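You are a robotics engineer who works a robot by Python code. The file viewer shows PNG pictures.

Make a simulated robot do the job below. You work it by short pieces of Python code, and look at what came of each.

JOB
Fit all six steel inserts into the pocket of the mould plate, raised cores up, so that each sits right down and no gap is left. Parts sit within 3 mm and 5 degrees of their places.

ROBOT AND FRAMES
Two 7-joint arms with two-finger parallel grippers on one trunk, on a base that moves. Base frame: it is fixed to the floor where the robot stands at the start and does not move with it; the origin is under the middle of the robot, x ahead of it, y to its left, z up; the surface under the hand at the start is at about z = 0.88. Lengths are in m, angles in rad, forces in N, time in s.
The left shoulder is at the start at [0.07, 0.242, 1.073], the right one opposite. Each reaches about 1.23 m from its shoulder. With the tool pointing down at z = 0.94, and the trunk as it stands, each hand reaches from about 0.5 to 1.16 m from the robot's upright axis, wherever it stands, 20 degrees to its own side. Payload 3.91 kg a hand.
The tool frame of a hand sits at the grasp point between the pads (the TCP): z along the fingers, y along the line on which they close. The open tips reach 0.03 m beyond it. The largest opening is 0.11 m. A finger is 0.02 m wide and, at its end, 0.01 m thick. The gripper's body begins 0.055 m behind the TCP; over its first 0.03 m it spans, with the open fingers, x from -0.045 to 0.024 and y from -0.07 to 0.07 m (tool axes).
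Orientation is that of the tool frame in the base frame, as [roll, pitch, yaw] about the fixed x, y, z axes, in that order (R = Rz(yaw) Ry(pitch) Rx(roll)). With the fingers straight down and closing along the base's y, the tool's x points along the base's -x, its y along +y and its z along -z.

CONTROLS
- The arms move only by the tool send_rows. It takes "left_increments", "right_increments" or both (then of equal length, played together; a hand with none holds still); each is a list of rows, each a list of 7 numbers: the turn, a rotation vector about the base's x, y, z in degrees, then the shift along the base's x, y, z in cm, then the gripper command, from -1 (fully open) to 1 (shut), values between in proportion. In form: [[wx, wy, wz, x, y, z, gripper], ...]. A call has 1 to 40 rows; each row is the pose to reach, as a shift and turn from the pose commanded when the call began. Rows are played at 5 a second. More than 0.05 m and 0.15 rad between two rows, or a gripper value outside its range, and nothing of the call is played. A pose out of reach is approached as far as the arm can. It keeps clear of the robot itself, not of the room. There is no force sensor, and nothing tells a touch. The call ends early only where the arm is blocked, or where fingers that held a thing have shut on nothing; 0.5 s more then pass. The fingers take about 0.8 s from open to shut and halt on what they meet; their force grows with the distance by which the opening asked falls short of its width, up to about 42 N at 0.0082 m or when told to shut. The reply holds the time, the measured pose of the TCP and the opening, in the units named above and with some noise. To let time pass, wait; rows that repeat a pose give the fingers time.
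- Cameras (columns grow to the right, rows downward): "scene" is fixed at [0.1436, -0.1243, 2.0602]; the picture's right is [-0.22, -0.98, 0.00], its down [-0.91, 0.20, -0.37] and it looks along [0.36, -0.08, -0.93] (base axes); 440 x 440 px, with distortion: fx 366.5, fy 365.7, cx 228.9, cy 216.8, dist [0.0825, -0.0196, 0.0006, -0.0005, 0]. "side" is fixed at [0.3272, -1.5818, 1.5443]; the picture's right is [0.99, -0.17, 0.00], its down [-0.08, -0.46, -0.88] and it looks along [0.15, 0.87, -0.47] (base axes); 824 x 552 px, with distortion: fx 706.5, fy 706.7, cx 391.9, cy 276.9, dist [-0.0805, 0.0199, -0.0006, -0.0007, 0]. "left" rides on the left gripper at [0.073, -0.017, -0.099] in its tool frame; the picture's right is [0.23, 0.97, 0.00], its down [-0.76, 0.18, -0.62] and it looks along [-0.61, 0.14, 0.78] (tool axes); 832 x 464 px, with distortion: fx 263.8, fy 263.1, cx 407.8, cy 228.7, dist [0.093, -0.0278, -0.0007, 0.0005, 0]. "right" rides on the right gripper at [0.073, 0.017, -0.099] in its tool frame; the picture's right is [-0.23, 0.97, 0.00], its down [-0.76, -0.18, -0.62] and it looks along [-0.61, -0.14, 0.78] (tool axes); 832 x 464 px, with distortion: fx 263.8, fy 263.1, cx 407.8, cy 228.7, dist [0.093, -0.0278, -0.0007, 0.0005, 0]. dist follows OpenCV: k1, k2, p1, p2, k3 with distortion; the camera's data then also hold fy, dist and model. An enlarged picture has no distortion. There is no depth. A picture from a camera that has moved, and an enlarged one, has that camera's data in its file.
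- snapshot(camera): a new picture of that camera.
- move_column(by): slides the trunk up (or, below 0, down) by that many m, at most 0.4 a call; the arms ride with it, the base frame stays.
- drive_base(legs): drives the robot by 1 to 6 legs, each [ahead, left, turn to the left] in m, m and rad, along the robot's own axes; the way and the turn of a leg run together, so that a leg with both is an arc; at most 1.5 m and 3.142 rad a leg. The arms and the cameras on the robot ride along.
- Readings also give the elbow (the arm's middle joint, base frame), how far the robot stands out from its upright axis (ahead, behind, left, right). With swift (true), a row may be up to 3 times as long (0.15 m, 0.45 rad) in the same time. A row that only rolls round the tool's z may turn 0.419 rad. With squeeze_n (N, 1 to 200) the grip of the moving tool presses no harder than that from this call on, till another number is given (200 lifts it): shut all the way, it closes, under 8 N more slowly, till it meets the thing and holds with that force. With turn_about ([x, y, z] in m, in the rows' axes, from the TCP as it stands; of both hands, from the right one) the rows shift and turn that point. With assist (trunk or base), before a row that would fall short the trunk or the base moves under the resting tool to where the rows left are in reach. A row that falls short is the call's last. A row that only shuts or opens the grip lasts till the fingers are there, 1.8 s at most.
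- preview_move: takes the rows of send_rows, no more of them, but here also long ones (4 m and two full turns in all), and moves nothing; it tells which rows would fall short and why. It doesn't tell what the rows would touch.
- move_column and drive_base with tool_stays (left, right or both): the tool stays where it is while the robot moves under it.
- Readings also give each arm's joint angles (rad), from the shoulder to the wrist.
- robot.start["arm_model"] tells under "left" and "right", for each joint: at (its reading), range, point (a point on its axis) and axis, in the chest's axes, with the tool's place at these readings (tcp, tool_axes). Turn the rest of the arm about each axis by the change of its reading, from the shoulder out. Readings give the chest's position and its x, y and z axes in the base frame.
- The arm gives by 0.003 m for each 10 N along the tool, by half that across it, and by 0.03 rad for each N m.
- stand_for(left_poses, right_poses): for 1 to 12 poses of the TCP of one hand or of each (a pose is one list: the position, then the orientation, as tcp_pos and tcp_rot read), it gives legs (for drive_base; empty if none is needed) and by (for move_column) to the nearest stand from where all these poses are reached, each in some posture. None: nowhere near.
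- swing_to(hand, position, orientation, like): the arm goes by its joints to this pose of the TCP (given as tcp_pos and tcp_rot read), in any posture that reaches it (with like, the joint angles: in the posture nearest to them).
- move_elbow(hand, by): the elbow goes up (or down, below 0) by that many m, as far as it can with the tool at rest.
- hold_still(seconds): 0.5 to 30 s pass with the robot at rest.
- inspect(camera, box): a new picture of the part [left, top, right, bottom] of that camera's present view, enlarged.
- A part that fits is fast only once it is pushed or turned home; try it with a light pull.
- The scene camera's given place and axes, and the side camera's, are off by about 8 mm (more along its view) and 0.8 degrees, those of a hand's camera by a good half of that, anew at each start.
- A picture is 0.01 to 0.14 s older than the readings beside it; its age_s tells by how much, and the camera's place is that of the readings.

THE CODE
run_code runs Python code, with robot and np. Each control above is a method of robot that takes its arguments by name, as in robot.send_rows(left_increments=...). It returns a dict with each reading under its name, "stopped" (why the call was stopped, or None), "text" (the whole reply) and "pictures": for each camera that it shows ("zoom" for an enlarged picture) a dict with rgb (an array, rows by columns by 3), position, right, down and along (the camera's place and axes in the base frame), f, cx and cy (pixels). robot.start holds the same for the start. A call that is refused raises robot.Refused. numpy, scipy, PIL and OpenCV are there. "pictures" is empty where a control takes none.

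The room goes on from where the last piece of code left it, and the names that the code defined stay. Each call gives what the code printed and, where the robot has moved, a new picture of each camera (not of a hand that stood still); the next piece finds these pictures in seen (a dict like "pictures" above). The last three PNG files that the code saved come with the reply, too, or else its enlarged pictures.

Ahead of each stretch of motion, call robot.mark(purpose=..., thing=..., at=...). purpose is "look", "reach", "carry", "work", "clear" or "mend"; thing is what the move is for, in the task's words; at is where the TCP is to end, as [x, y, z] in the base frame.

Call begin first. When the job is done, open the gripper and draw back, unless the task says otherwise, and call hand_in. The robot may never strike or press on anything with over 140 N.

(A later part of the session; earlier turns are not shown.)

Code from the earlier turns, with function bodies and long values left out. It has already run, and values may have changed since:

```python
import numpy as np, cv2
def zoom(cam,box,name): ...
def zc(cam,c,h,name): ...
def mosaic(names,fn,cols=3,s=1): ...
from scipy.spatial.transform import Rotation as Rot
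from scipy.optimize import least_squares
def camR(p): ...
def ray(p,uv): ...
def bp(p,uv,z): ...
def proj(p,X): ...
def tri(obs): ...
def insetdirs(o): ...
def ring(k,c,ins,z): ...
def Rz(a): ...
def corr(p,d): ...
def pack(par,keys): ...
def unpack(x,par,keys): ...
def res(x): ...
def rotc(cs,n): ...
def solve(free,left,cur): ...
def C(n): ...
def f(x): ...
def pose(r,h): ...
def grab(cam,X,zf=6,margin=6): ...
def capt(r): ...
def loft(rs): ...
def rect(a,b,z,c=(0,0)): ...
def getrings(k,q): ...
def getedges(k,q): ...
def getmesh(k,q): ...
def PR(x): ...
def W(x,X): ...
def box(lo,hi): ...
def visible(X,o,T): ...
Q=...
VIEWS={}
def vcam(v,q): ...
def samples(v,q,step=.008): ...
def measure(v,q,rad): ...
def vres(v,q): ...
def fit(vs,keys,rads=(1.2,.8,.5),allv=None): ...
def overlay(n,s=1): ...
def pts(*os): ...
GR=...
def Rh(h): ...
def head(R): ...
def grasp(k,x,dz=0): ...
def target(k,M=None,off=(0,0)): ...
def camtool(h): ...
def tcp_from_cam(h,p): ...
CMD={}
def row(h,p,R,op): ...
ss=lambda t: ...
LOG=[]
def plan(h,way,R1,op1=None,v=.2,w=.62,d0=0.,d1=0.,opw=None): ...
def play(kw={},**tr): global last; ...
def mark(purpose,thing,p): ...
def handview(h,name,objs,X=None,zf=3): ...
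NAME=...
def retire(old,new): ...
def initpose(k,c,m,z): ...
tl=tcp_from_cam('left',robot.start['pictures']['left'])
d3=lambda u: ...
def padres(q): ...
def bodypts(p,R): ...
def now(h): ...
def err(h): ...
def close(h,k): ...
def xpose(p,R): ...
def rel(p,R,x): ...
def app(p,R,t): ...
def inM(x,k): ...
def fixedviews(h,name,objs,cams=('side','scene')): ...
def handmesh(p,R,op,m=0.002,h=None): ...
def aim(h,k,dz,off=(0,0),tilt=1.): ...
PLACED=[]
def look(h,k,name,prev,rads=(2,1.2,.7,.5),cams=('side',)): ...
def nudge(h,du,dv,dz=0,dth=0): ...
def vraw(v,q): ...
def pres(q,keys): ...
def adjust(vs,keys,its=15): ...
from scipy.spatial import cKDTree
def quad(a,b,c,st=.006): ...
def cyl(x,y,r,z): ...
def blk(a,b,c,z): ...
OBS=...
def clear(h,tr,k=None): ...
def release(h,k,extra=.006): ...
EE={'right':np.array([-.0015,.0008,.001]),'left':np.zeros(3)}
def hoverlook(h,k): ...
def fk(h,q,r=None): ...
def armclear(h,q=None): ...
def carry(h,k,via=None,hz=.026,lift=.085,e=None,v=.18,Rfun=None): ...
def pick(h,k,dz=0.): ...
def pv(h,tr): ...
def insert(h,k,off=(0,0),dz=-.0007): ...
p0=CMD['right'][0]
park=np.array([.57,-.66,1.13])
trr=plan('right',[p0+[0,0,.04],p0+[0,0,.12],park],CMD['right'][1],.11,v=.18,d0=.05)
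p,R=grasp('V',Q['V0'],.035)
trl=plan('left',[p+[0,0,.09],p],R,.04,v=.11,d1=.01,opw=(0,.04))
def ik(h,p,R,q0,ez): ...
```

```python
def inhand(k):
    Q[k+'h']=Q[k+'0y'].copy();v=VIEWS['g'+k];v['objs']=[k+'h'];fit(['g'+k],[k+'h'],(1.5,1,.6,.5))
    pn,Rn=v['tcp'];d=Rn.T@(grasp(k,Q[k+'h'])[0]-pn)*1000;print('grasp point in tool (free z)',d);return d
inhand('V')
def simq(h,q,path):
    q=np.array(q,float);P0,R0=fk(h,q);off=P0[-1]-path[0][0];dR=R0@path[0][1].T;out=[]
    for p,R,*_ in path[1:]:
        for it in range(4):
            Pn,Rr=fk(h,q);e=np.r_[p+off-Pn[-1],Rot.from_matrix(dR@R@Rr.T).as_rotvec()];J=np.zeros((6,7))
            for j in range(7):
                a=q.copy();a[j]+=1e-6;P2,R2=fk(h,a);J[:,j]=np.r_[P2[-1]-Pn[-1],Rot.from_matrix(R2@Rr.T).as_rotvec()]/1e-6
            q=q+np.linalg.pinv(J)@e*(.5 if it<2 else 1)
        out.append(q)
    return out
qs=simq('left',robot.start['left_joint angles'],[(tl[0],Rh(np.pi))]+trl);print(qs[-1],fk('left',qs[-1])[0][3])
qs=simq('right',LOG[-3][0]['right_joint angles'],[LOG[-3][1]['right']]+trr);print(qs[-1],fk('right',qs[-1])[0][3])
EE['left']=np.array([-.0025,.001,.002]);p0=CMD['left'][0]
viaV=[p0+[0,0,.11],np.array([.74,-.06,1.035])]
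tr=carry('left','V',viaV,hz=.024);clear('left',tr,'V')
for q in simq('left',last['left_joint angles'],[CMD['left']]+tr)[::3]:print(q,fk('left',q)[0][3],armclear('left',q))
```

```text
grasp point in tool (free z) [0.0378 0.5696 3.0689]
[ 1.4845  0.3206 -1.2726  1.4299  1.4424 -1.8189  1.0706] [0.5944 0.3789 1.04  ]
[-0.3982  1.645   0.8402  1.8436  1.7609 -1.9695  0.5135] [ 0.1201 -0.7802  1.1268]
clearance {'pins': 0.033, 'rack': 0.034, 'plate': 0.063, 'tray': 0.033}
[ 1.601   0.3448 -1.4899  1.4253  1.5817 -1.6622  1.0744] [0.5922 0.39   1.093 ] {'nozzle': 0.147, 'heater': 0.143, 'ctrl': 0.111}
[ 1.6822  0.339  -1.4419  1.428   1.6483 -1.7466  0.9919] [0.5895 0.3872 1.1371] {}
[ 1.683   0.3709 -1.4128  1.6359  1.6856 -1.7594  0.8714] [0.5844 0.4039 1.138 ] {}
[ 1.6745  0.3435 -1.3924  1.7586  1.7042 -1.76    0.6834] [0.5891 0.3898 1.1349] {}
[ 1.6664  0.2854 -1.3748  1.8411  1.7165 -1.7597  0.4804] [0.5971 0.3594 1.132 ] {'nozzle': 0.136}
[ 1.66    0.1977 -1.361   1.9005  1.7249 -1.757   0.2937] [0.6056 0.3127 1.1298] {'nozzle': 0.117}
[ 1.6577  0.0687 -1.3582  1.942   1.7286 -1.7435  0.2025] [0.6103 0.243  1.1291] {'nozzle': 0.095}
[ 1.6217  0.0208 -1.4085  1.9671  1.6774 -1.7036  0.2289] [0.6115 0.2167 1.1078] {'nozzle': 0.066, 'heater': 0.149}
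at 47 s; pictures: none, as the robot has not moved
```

```python
def close2(h,k,d):
    # d: grasp point in the tool frame, mm; sink the rest of the way while closing
    dz=d[2] if d[2]>1 else 0;p=CMD[h][0]-[0,0,dz/1000];R=CMD[h][1]
    r=play(**{h:([(p,R,GR[k][2]+.008)] if dz else [])+[(p,R,0.)]});Q[k+'h'][2]+=dz/1000
    assert abs(r[h+'_opening']-GR[k][2]+.001)<.004 and not r['stopped'],r['text']
mark('reach',NAME['V'],grasp('V',Q['V0'])[0])
close2('left','V',np.array([0,0,3.]))
p0=CMD['left'][0];tr=carry('left','V',[p0+[0,0,.11],np.array([.74,-.06,1.035])],hz=.024)
assert clear('left',tr,'V')>.015 and pv('left',tr)
r=play(left=tr);print(armclear('left'))
look('left','V','pV','gV',(3,2,1.2,.7,.5),('side','scene'))
```

```text
left 2 rows t 47.2 cmd [ 0.8689 -0.0352  0.924 ] err mm [-1.6494 -0.4341  3.0665] mrad [ 4.6 -2.7  0.1] open 0.0131 elbow [0.5909, 0.39, 1.0874] q [1.587, 0.346, -1.497, 1.429, 1.566, -1.644, 1.075] chest [0.0097, -0.0046, 1.0736]
clearance {'pins': 0.032, 'rack': 0.034, 'plate': 0.062, 'tray': 0.033}
every row is in reach
left 22 rows t 52.7 cmd [ 0.4699 -0.2587  0.9722] err mm [-1.7792  2.9552  0.8625] mrad [4.5 2.9 2.7] open 0.013 elbow [0.6119, 0.2212, 1.1037] q [1.62, 0.031, -1.419, 1.976, 1.672, -1.691, 0.223] chest [0.008, -0.0061, 1.0706]
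{'nozzle': 0.063, 'heater': 0.147}
pV cam-tcp minus cmd mm [-1.5635  2.5964  1.8918] mrad [2.0474 3.4606 1.286 ]
pV hand only (array([-1.69,  1.02, 23.52]), array([0.16, 0.23, 0.06])) [0.3714 0.181  0.2759 0.9192 1.247  1.0571]
pV all (array([-1.72,  0.81, 23.43]), array([ 0.07,  0.32, -0.23]))
   L (array([-0.05, -0.31,  0.07]), array([-0.  , -0.  , -0.29]))
   S (array([1.17, 0.33, 0.18]), array([-0.  ,  0.  , -0.04]))
   O (array([-0.36, -0.57,  0.02]), array([-0.  , -0.  ,  0.23]))
grasp point in tool [-0.2027  0.4763  0.6888]
at 53 s; pictures: scene, left, side, a.png
```

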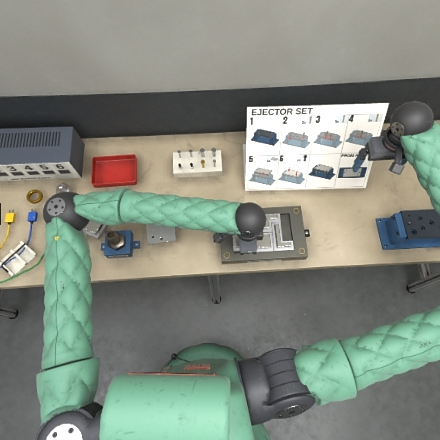

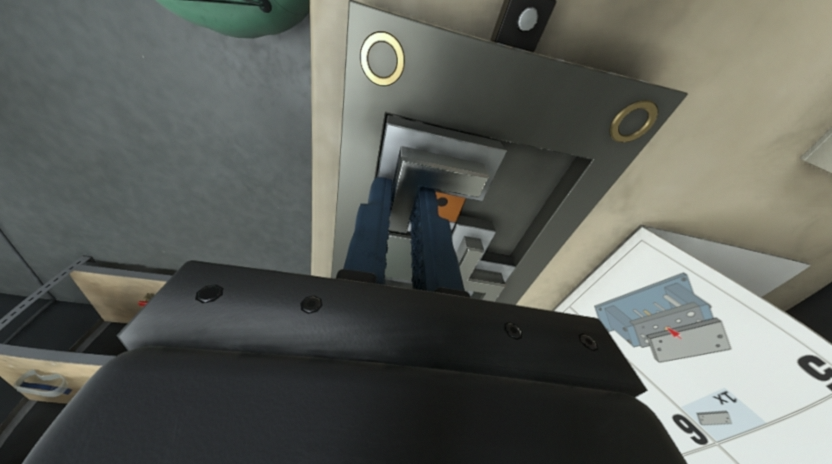

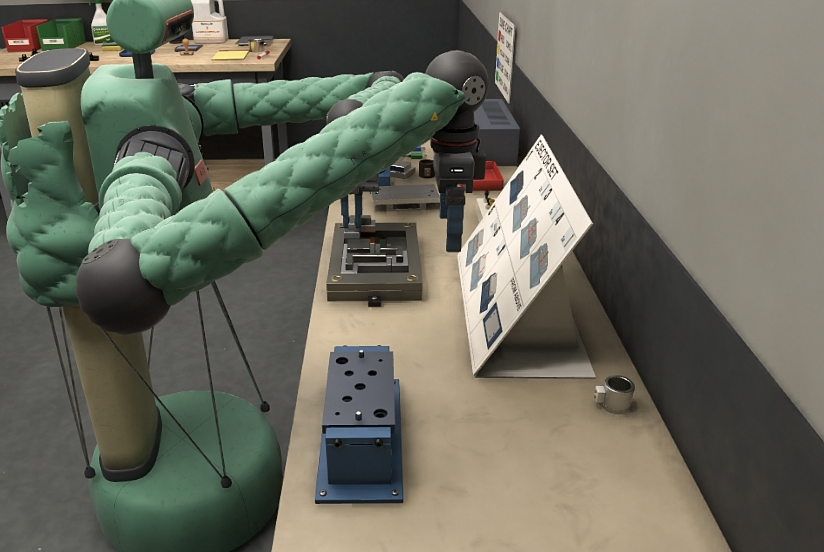

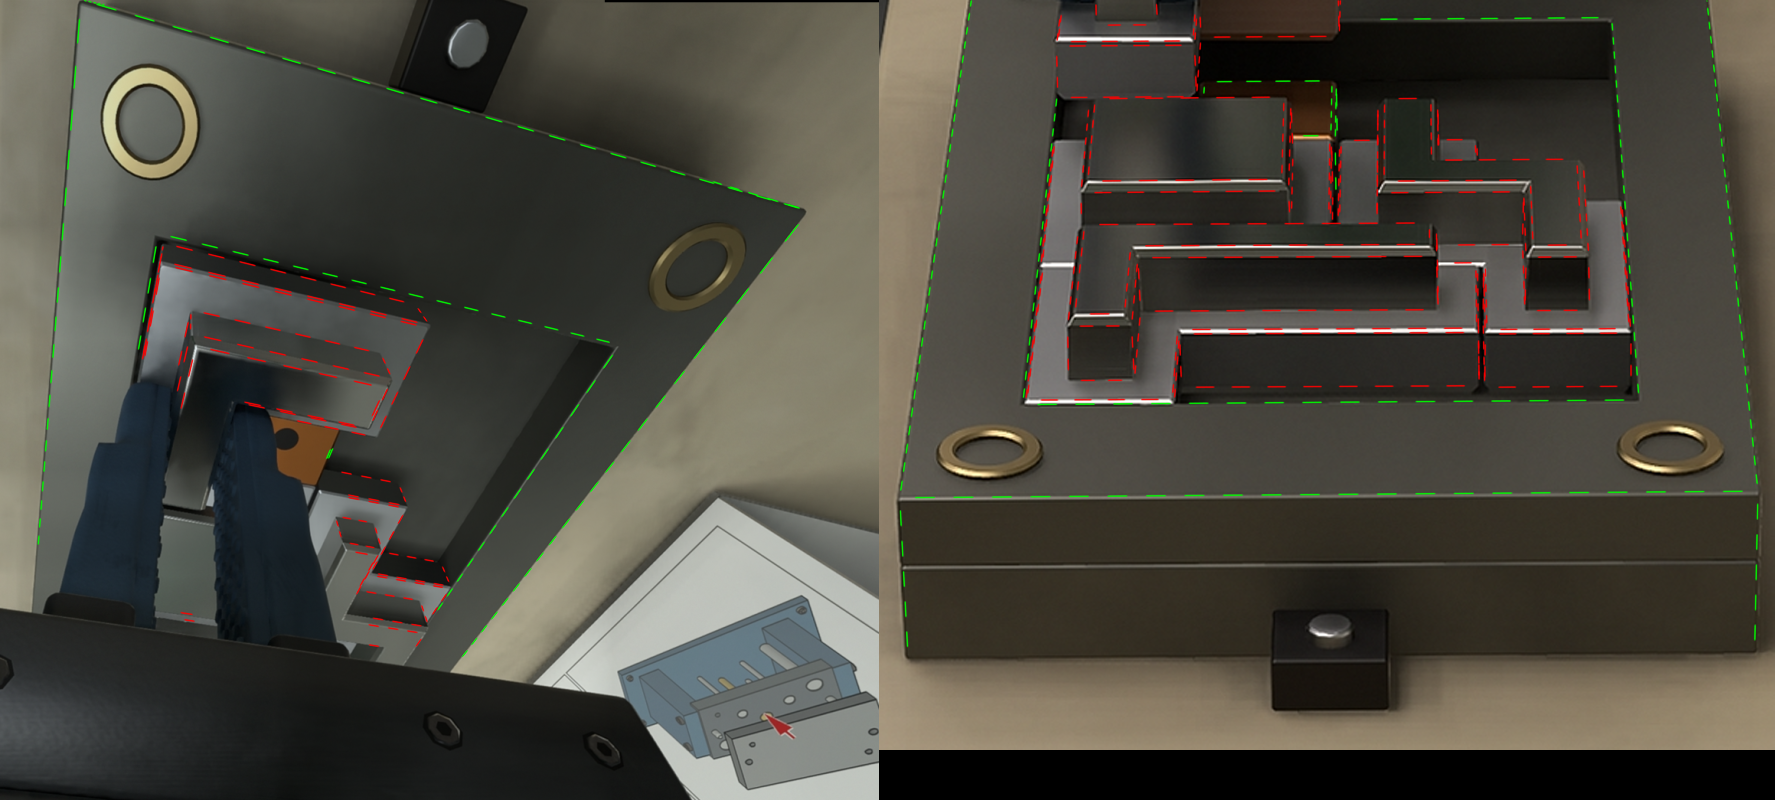

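```python
r=insert('left','V',(0,-.0001),-.0015);print(armclear('left'))
look('left','V','iV','pV')
```

```text
left 8 rows t 54.6 cmd [ 0.4688 -0.2601  0.9474] err mm [-1.6972  2.0374  2.3371] mrad [ 3.   0.3 -0.3] open 0.013 elbow [0.611, 0.2216, 1.0925] q [1.597, 0.028, -1.447, 1.981, 1.635, -1.672, 0.23] chest [0.0078, -0.0057, 1.0707]
{'nozzle': 0.049, 'heater': 0.135, 'plate': 0.138}
iV cam-tcp minus cmd mm [-2.0608  0.8551  1.857 ] mrad [ 3.409  -0.2921 -0.1296]
iV hand only (array([ 0.93, -0.53,  0.33]), array([-0.18,  0.01, -0.03])) [ 0.0546  0.1266 -1.0478 -0.2632  1.508   2.9627]
iV all (array([ 0.91, -0.56,  0.35]), array([-0.15, -0.02, -0.02]))
   L (array([-0.16, -0.39,  0.01]), array([-0.  , -0.  , -0.42]))
   S (array([1.19, 0.37, 0.16]), array([-0.  , -0.  , -0.08]))
   O (array([ 0.17, -0.59,  0.1 ]), array([-0.  , -0.  ,  0.08]))
grasp point in tool [ 0.7543  0.321  -1.238 ]
at 55 s; pictures: scene, left, side, a.png
```

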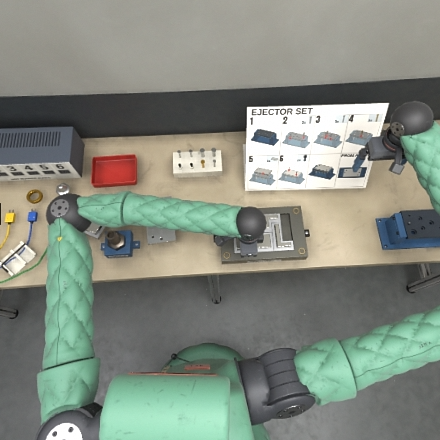

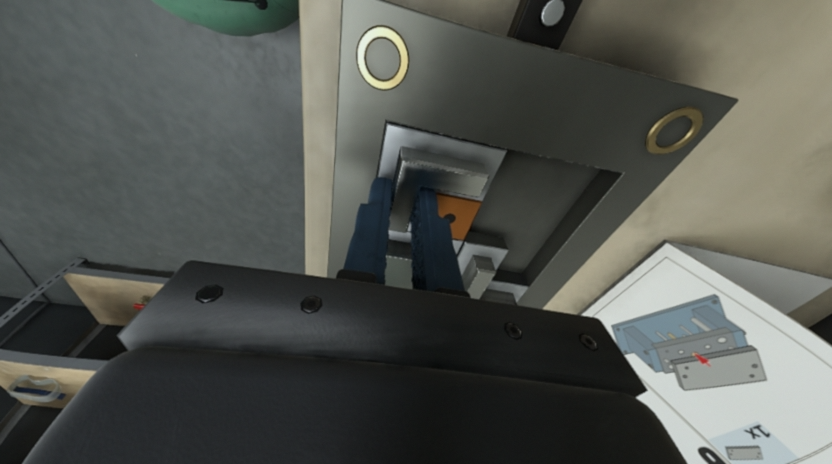

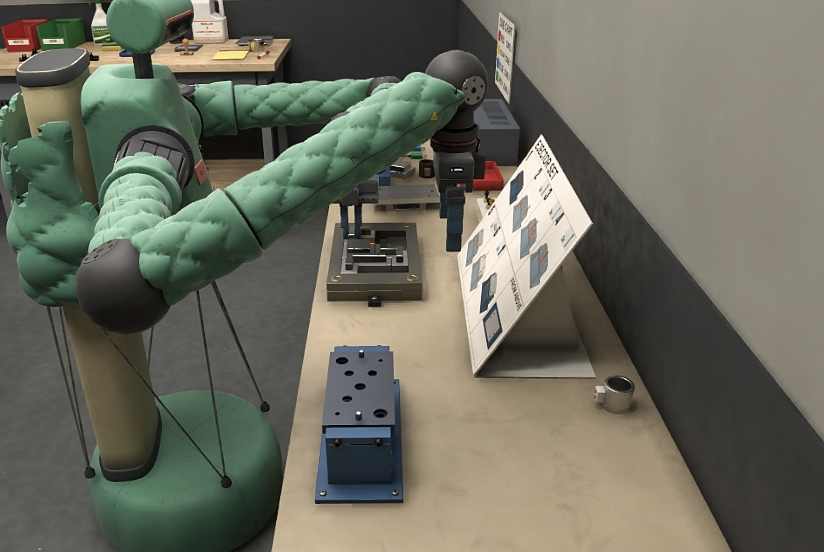

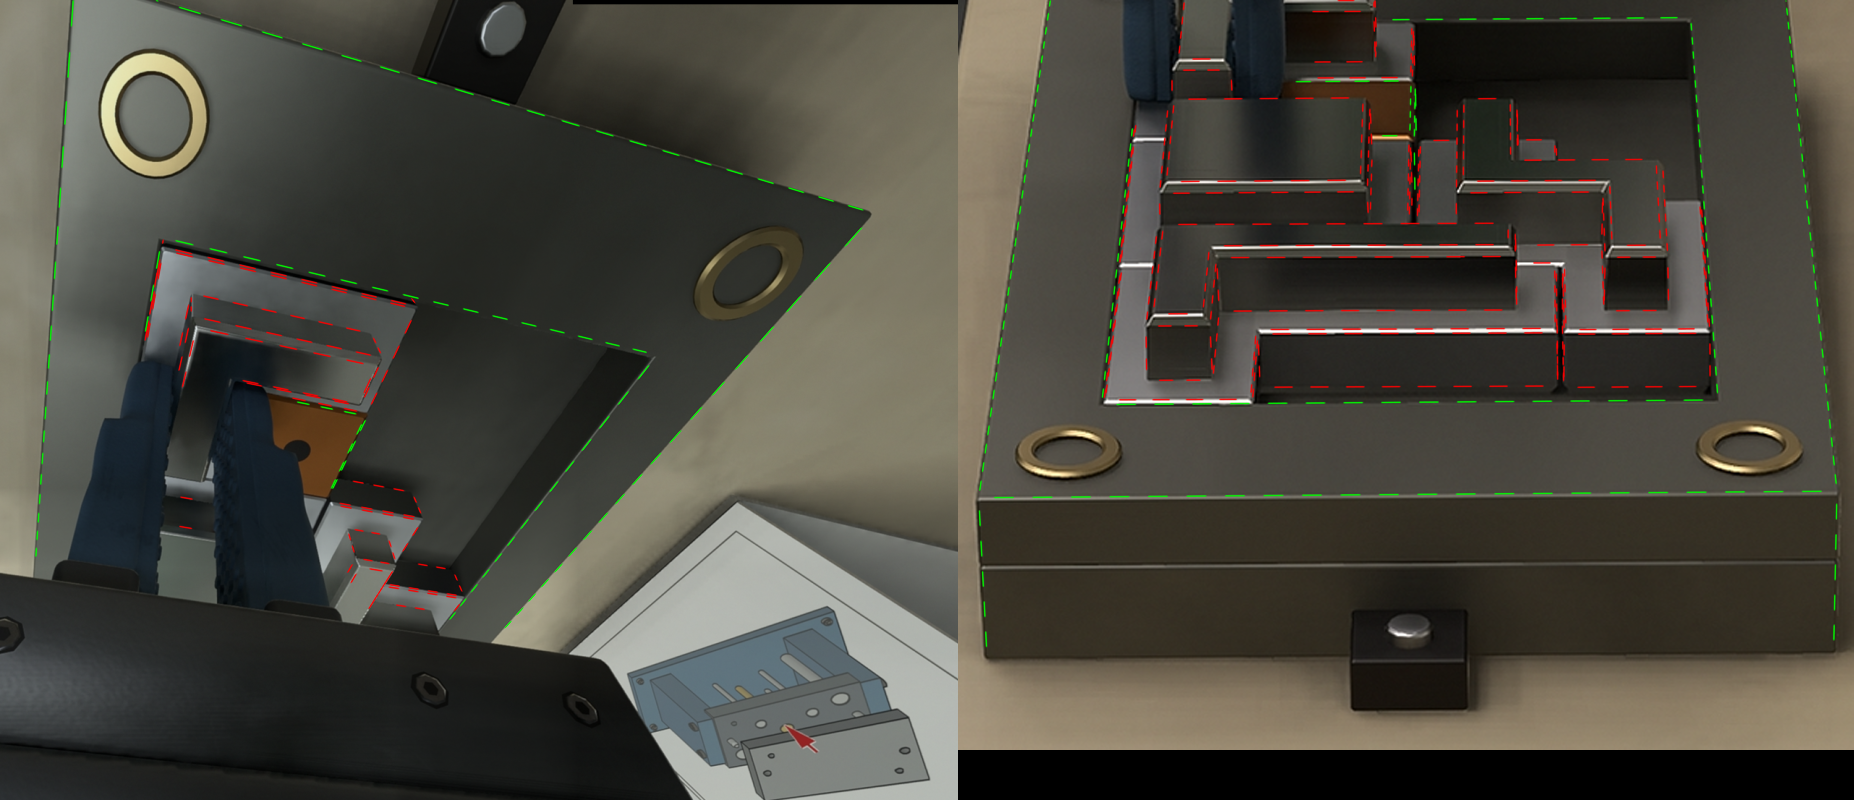

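```python
p,R=grasp('I',Q['I0'],.035);p=p-EE['left'];p0=CMD['left'][0]
def toI():return plan('left',[p0+[0,0,.035],p0+[0,0,.11],p+[0,0,.11],p],R,.04,v=.22,d0=.03,d1=.03)
tr=toI();assert clear('left',tr)>.025
for q in simq('left',last['left_joint angles'],[CMD['left']]+tr)[::3]:
    a=armclear('left',q);print(q,fk('left',q)[0][3],a);assert min(a.values(),default=1)>.035
assert pv('left',tr)
release('left','V',.008)
mark('reach',NAME['I'],grasp('I',Q['I0'])[0]);r=play(left=toI());print(armclear('left'))
hoverlook('left','I')
def survey(name):
    objs=['M0']+[a+'p' for a in PLACED];vs=[]
    for c in('scene','side'):VIEWS[name+c]=dict(pic=grab(c,pts(*objs),6,2),objs=objs);vs.append(name+c)
    fit(vs,objs[1:],(1.2,.8,.6))
    for a in PLACED:print('  ',a,inM(Q[a+'p'],a))
    mosaic([VIEWS[n]['pic']['rgb'] for n in vs],'b.png',2,1.5);return vs
survey('m4')
```

```text
clearance {'nozzle': 0.033}
[ 1.6109  0.0267 -1.4292  1.9766  1.6546 -1.6833  0.2295] [0.6096 0.2186 1.0995] {'nozzle': 0.057, 'heater': 0.143, 'plate': 0.148}
[ 1.681   0.1078 -1.317   2.0099  1.7764 -1.7594  0.195 ] [0.6059 0.2633 1.1414] {'nozzle': 0.113}
[ 1.6593  0.3551 -1.2531  2.1589  1.8296 -1.8081  0.0643] [0.5849 0.3958 1.1303] {'nozzle': 0.149}
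[ 1.6188  0.619  -1.1854  2.2537  1.8616 -1.859  -0.1552] [0.5279 0.5267 1.109 ] {}
[ 1.555   0.8897 -1.1263  2.2888  1.8485 -1.8949 -0.4471] [0.4355 0.64   1.0833] {}
[ 1.437   1.1356 -1.1229  2.2884  1.7386 -1.847  -0.7499] [0.3269 0.7173 1.0546] {}
every row is in reach
left 1 rows t 55.4 cmd [ 0.4688 -0.2601  0.9474] err mm [-1.3972  0.6374  0.1371] mrad [ 3.   0.3 -0.3] open 0.0212 elbow [0.6081, 0.2202, 1.0858] q [1.595, 0.03, -1.449, 1.981, 1.634, -1.67, 0.23] chest [0.0077, -0.0059, 1.0706]
left 18 rows t 59.4 cmd [0.5634 0.2998 0.9609] err mm [ 0.4979 -0.2609 -0.5197] mrad [1.8 2.1 7.3] open 0.0395 elbow [0.3125, 0.7286, 1.0681] q [1.51, 1.176, -1.312, 2.293, 1.686, -1.733, -0.782] chest [0.0073, -0.001, 1.0723]
{}
hI cam-tcp minus cmd mm [ 0.8858 -1.0337  0.1846] mrad [-2.3979  3.0637  5.5532]
moved by [ 0.1512 -0.3499 -0.0175  0.0059 -0.0002 -1.5623] n obs 124
   L (array([-0.03, -0.24,  0.08]), array([-0.  , -0.  , -0.29]))
   S (array([0.65, 0.47, 0.01]), array([-0. ,  0. , -0.3]))
   O (array([-0.17, -0.38,  0.08]), array([-0.  , -0.  ,  0.24]))
   V (array([ 0.14, -0.4 ,  0.06]), array([-0.  , -0.  ,  0.04]))
at 59 s; pictures: scene, left, side, a.png, b.png
```

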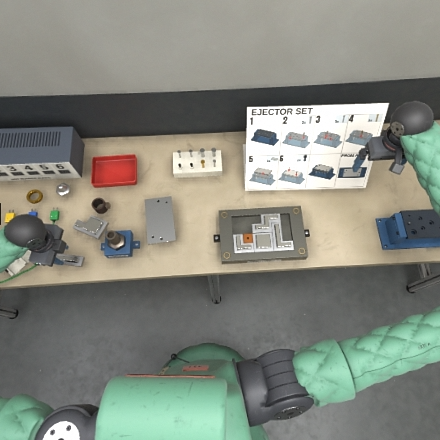

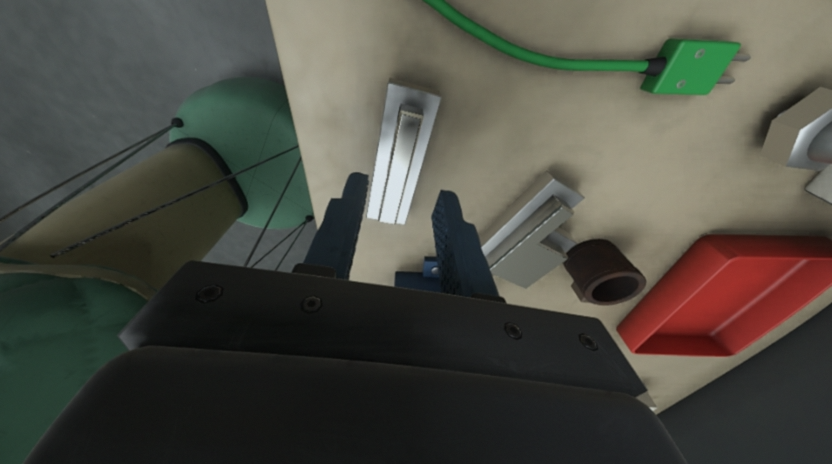

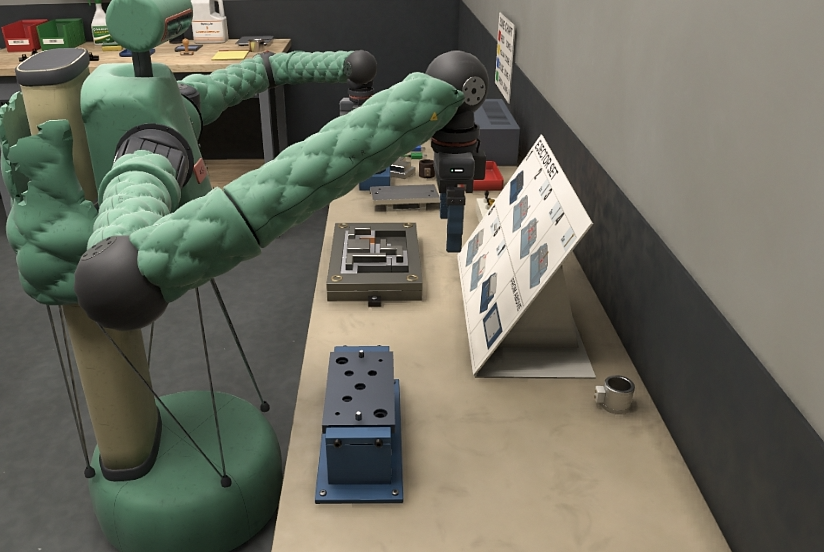

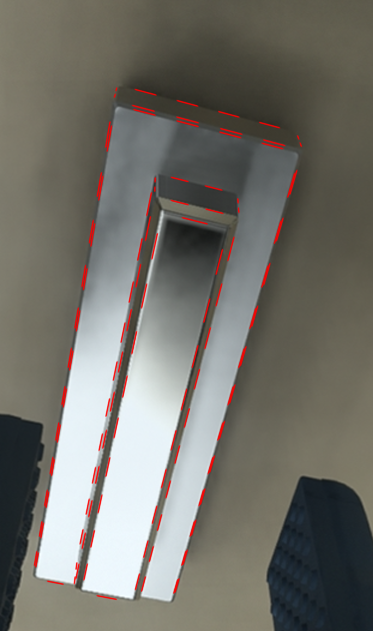

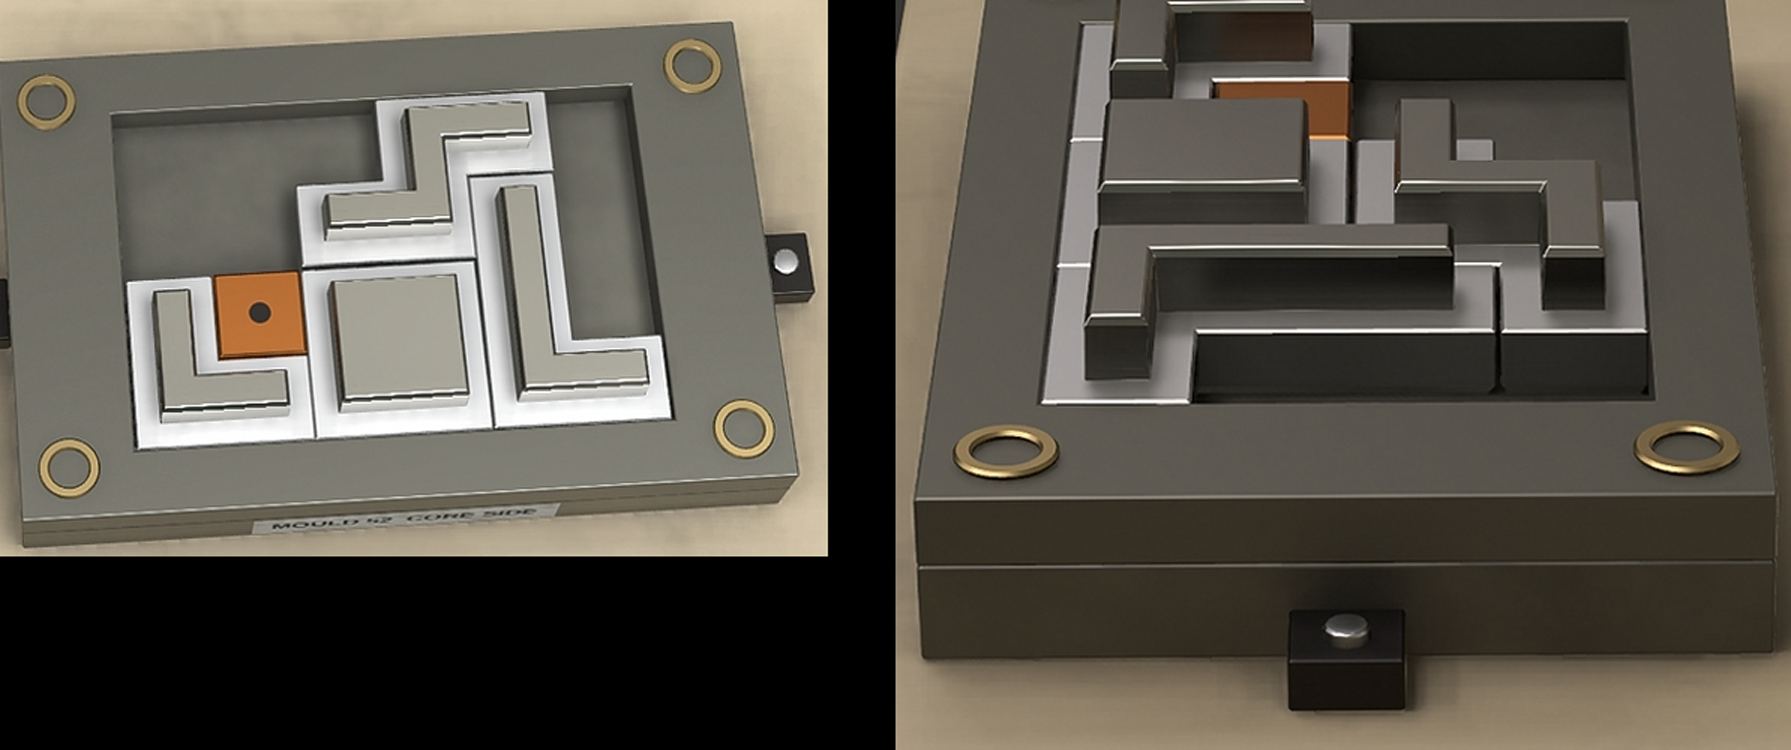

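```python
def pick(h,k,dz=0.):
    pn,Rn=VIEWS['h'+k]['tcp'];p,R=grasp(k,Q[k+'0x'],dz);pc=CMD[h][0]+p-pn
    zt=(pn[2]+last[h+'_tcp_pos'][2])/2;pc[2]=CMD[h][0][2]+p[2]-zt
    rv=Rot.from_matrix(R@Rn.T).as_rotvec();rv[:2]*=.5;Rc=Rot.from_rotvec(rv).as_matrix()@CMD[h][1]
    tr=plan(h,[pc+[0,0,.022],pc],Rc,GR[k][2]+.016,v=.07,d1=.012);assert clear(h,tr)>.008
    r=play(**{h:tr});assert not r['stopped'];print('arm',armclear(h))
    Q[k+'0y']=Q[k+'0x'].copy();handview(h,'g'+k,[k+'0y']);fit(['g'+k],[k+'0y'],(3,2,1,.6))
    d=inhand(k);n=len(VIEWS['g'+k]['obs'][k+'h'][0]);mosaic([overlay('g'+k,1.2)],'a.png',1)
    assert (np.abs(d[:2])<[4,2.5]).all() and -1.9<d[2]<4 and n>40
    close2(h,k,d)
pick('left','I',-.001)
p0=CMD['left'][0]
tr=carry('left','I',[p0+[0,0,.155],np.array([.545,.04,1.085])],hz=.024,e=np.array([-.0017,.002,.0015]),v=.22);clear('left',tr,'I');pv('left',tr)
qs=simq('left',last['left_joint angles'],[CMD['left']]+tr+[(tr[-1][0]-[0,0,.025],tr[-1][1])])
for q in qs[::-3][::-1]:print(q,fk('left',q)[0][3],armclear('left',q))
```

```text
clearance {}
left 5 rows t 60.9 cmd [0.5602 0.3014 0.9271] err mm [-1.1668  0.7551  2.2302] mrad [-1.1 -1.2  3.4] open 0.0294 elbow [0.3027, 0.7339, 1.0572] q [1.461, 1.197, -1.333, 2.314, 1.625, -1.691, -0.798] chest [0.0071, -0.001, 1.0723]
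arm {}
gI cam-tcp minus cmd mm [-2.8138  1.3415  1.301 ] mrad [-3.7334 -0.6044  3.9494]
grasp point in tool (free z) [-1.9785  2.2066  0.7919]
left 1 rows t 61.9 cmd [0.5602 0.3014 0.9271] err mm [-0.9668  0.8551  2.3302] mrad [ 1.4 -0.   3.4] open 0.0133 elbow [0.3027, 0.7339, 1.0572] q [1.461, 1.196, -1.333, 2.314, 1.627, -1.693, -0.798] chest [0.0071, -0.0009, 1.0723]
clearance {'nozzle': 0.04}
every row is in reach
[ 1.5157  1.1853 -1.2962  2.3005  1.6995 -1.7461 -0.7886] [0.3047 0.7335 1.0689] {}
[ 1.663   1.0586 -1.2317  2.2489  1.8722 -1.8597 -0.5315] [0.3611 0.7001 1.1116] {}
[ 1.723   0.8317 -1.2783  2.2334  1.9022 -1.8175 -0.0463] [0.4523 0.6217 1.1423] {}
[ 1.7658  0.6269 -1.3431  2.1864  1.8953 -1.751   0.4129] [0.5166 0.534  1.1701] {}
[ 1.8013  0.433  -1.4065  2.1066  1.8791 -1.6823  0.8328] [0.5592 0.4397 1.1949] {}
[ 1.8294  0.237  -1.4637  1.9893  1.8623 -1.6177  1.2077] [0.5832 0.3372 1.2141] {}
[ 1.847   0.0254 -1.5118  1.8194  1.8479 -1.5642  1.5055] [0.5881 0.2228 1.2237] {}
[ 1.8419 -0.2024 -1.55    1.5868  1.8293 -1.5314  1.6298] [0.5707 0.1011 1.2148] {'nozzle': 0.147}
[ 1.7857 -0.222  -1.6171  1.5928  1.7726 -1.4726  1.6455] [0.5755 0.0907 1.1833] {'nozzle': 0.12}
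at 62 s; pictures: scene, left, side, a.png
```

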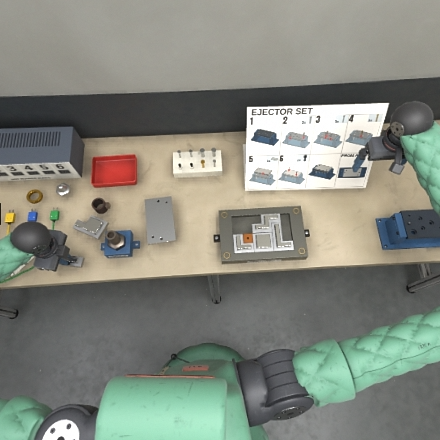

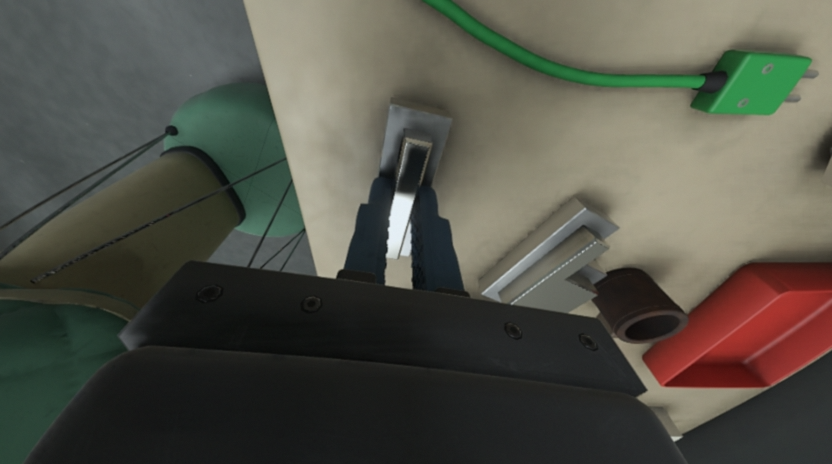

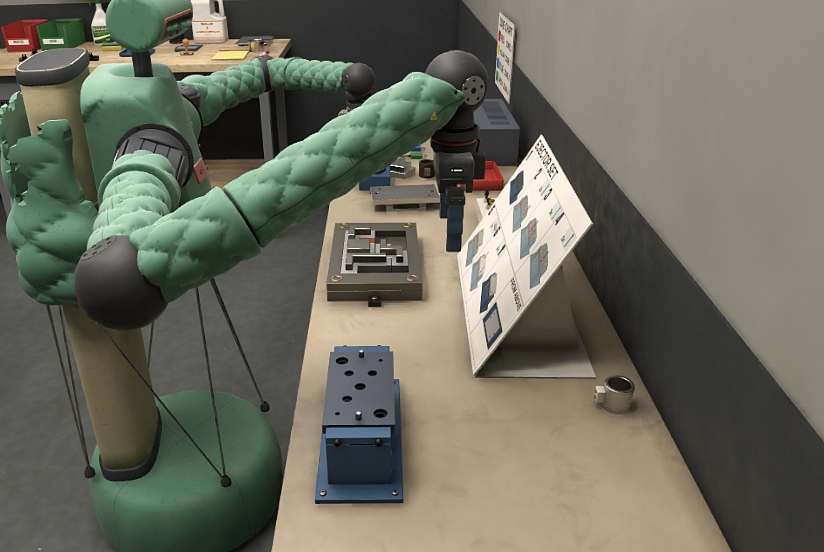

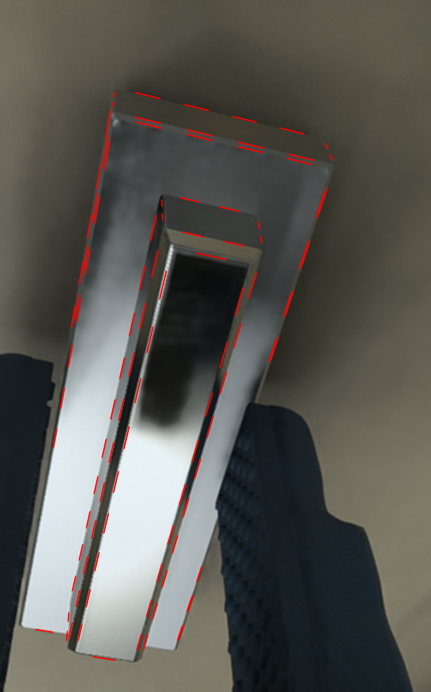

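```python
def recenter(h,k):
    pn,Rn=VIEWS['g'+k]['tcp'];d=Rn.T@(grasp(k,Q[k+'h'])[0]-pn);Q[k+'h'][:3]-=Rn[:,1]*(d[1]-.0004)
    inh=rel(pn,Rn,Q[k+'h']);Q[k+'h']=app(*now(h),inh);handview(h,'g'+k,[k+'h']);fit(['g'+k],[k+'h'],(2,1.2,.7,.5))
    pn,Rn=VIEWS['g'+k]['tcp'];print('held',Rn.T@(grasp(k,Q[k+'h'])[0]-pn)*1000)
recenter('left','I')
tr=carry('left','I',[p0+[0,0,.155],np.array([.545,.04,1.085])],hz=.024,e=np.array([-.0017,.002,.0015]),v=.22)
r=play(left=tr);print(armclear('left'))
look('left','I','pI','gI',(3,2,1.2,.7,.5))
```

```text
gI cam-tcp minus cmd mm [-2.6246  1.536   1.339 ] mrad [-2.7753  0.5107  3.9465]
held [-1.8577  0.1393  1.2017]
left 25 rows t 68.0 cmd [ 0.509  -0.4066  0.9738] err mm [-0.4739  0.9888  0.0198] mrad [ 3.1 -3.5  0.9] open 0.0133 elbow [0.5734, 0.0956, 1.2056] q [1.836, -0.206, -1.604, 1.602, 1.819, -1.475, 1.635] chest [0.0095, -0.0082, 1.0719]
{'nozzle': 0.142}
pI cam-tcp minus cmd mm [-0.9079  1.0197 -0.5046] mrad [ 2.7491 -2.1434  2.6216]
pI hand only (array([ 0.53,  1.43, 22.36]), array([-0.02, -0.02,  0.28])) [-0.1884  0.4129  0.3234  0.1575  2.565   3.345 ]
pI all (array([ 0.36,  1.41, 22.03]), array([-0.01, -0.07,  0.22]))
   L (array([-0.28, -0.36,  0.01]), array([ 0. ,  0. , -0.5]))
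   S (array([ 0.57,  0.35, -0.02]), array([-0.  ,  0.  , -0.12]))
   O (array([-0.37, -0.53,  0.02]), array([ 0.  , -0.  ,  0.24]))
   V (array([ 0.03, -0.59, -0.06]), array([ 0.  , -0.  , -0.26]))
grasp point in tool [-2.2985  0.7061  1.1725]
at 68 s; pictures: scene, left, side, a.png
```

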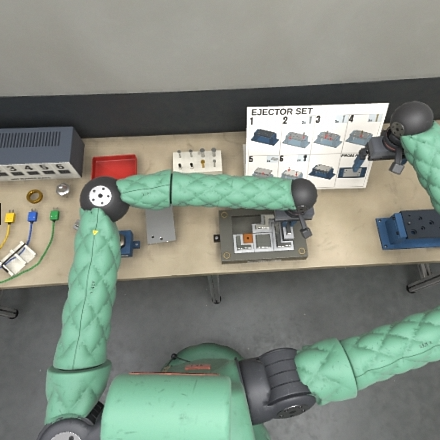

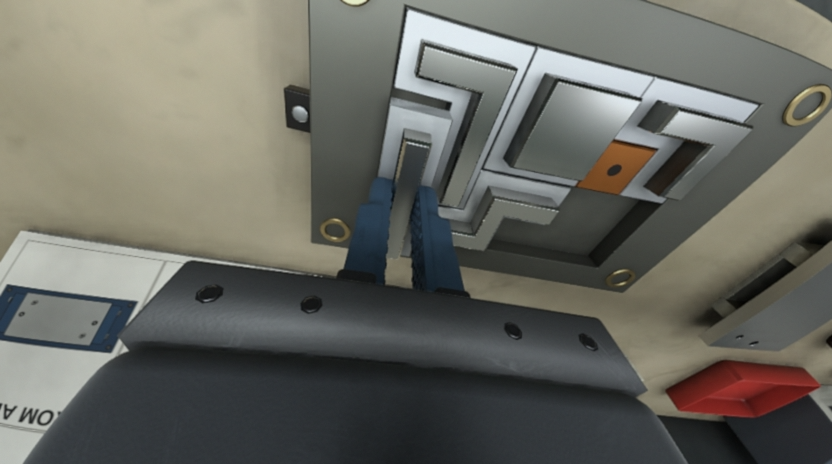

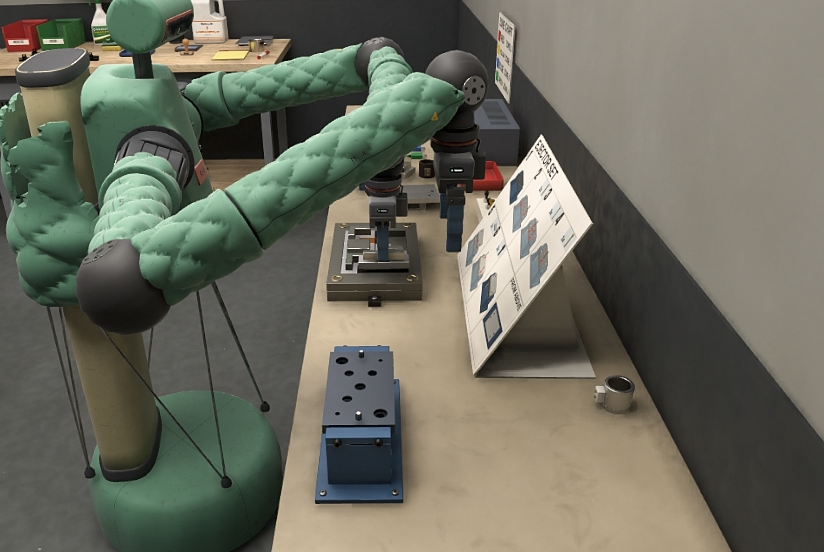

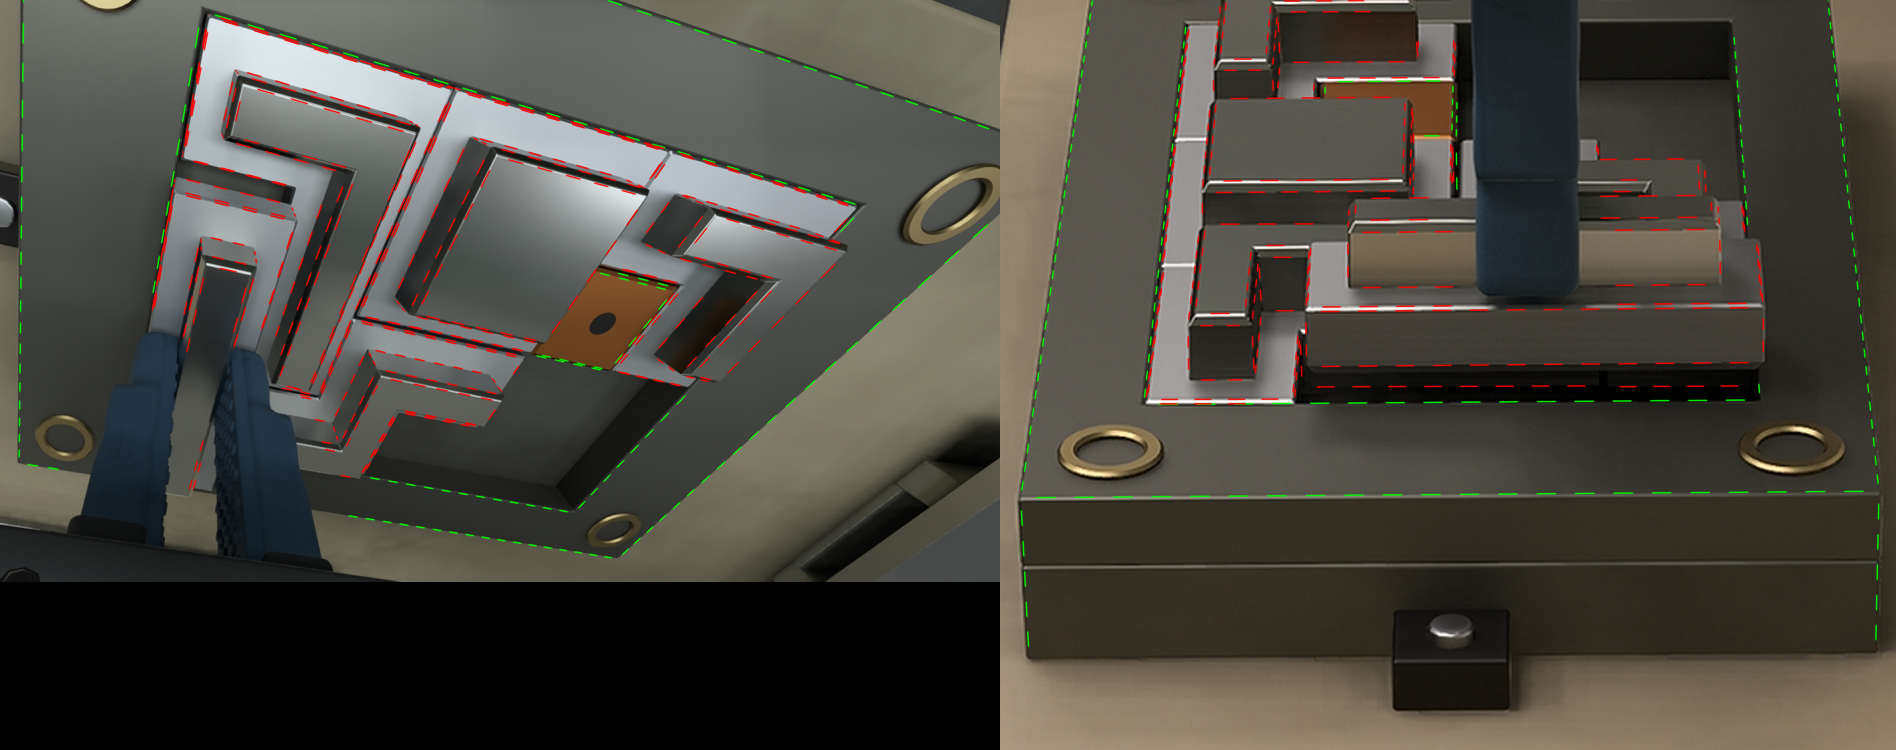

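```python
r=insert('left','I',(.0002,.0002),-.002)
look('left','I','iI','pI')
```

```text
left 8 rows t 69.9 cmd [ 0.5078 -0.4063  0.9497] err mm [-2.1907  2.1613  1.2518] mrad [ 0.3 -2.9  2.8] open 0.0133 elbow [0.5779, 0.0923, 1.1962] q [1.813, -0.208, -1.625, 1.616, 1.794, -1.456, 1.646] chest [0.0095, -0.0082, 1.0719]
iI cam-tcp minus cmd mm [-0.9019  0.9696  2.2025] mrad [ 1.055  -2.9189  3.2977]
iI hand only (array([-0.43, -0.42, -0.92]), array([-0.06,  0.25,  0.21])) [ 0.3413 -0.888   0.116  -1.8306  4.2981  2.9598]
iI all (array([-0.64, -0.54, -1.2 ]), array([-0.09,  0.24,  0.21]))
   L (array([-0.54, -0.45, -0.07]), array([-0.  ,  0.  , -0.35]))
   S (array([ 0.23,  0.3 , -0.06]), array([ 0.  ,  0.  , -0.08]))
   O (array([-0.65, -0.55, -0.05]), array([ 0.  ,  0.  , -0.01]))
   V (array([-0.11, -0.54, -0.06]), array([ 0. , -0. , -0.1]))
grasp point in tool [-1.5852  1.4467  3.0839]
at 70 s; pictures: scene, left, side, a.png
```

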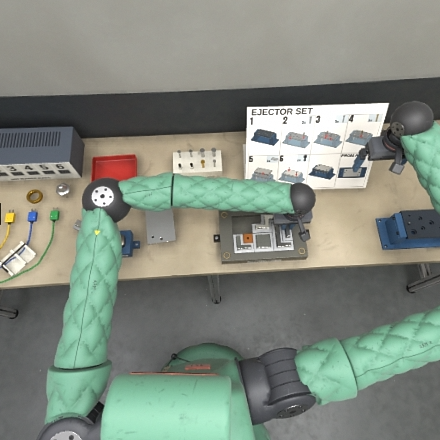

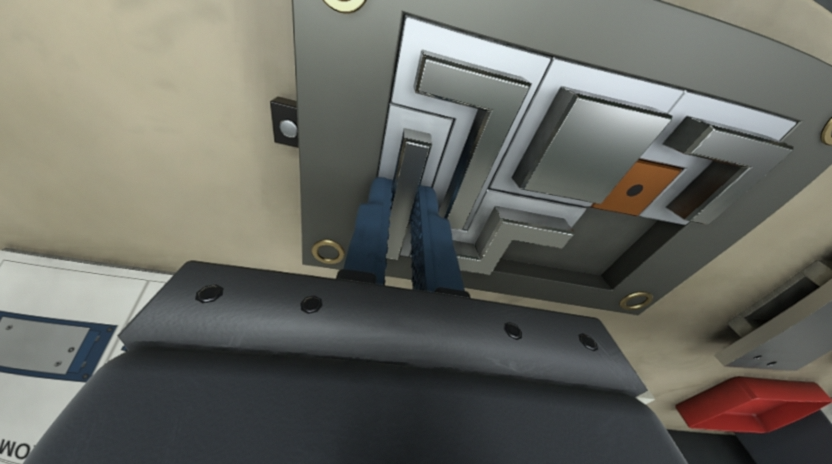

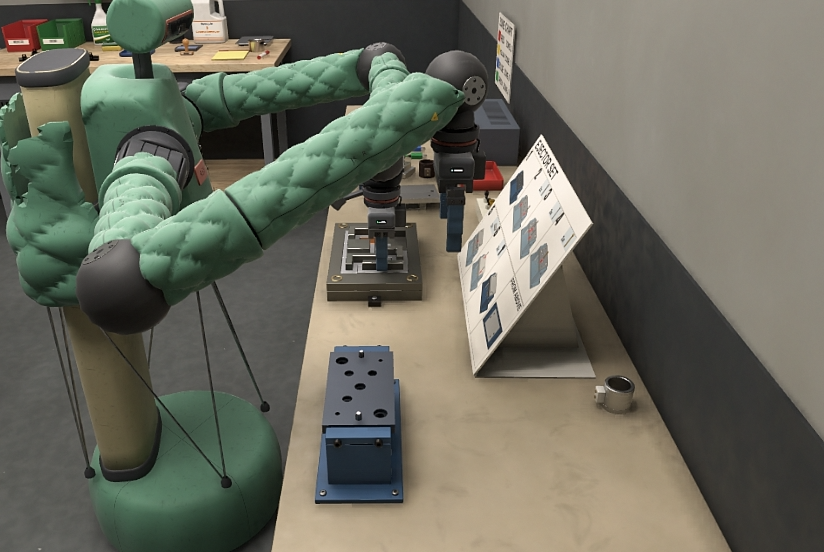

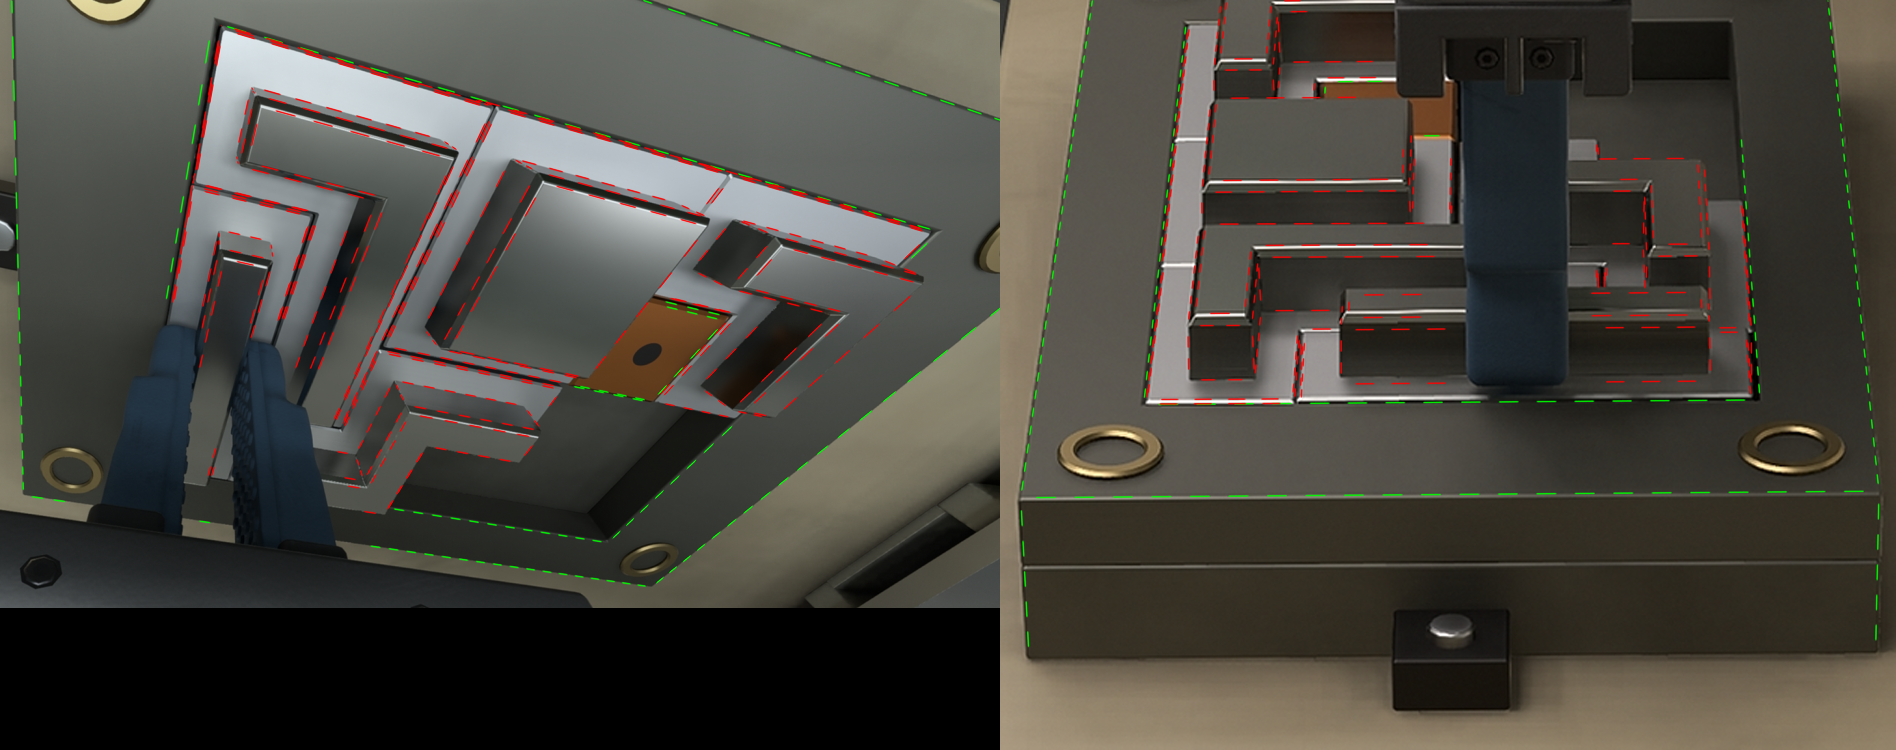

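```python
p,R=grasp('P',Q['P0'],.04);p=p-np.array([-.001,.0005,.001]);p0=CMD['left'][0]
def toP():return plan('left',[p0+[0,0,.04],p0+[0,0,.12],p+[0,0,.115],p],R,.06,v=.22,d0=.035,d1=.03)
tr=toP();assert clear('left',tr)>.02
for q in simq('left',last['left_joint angles'],[CMD['left']]+tr)[::3]:
    a=armclear('left',q);print(q,fk('left',q)[0][3],a);assert min(a.values(),default=1)>.035
assert pv('left',tr)
release('left','I',.006)
mark('reach',NAME['P'],grasp('P',Q['P0'])[0]);r=play(left=toP());print(armclear('left'))
Q['Ip']=target('I',off=(-.0003,-.0003))
survey('m5')
lv=['pV','iV','pI'];fit(lv,['left']+['n_'+n for n in lv]+['Vh_pV','Vh','Ih_pI','pad'],(.8,.5));print(Q['left']*1000,[Q['n_'+n]*1000 for n in lv])
hoverlook('left','P')
```

```text
clearance {'nozzle': 0.034, 'heater': 0.018}
Traceback (most recent call last):
  File "code38", line 4, in <module>
    tr=toP();assert clear('left',tr)>.02
                    ^^^^^^^^^^^^^^^^^^^^
AssertionError
at 70 s; pictures: none, as the robot has not moved
```

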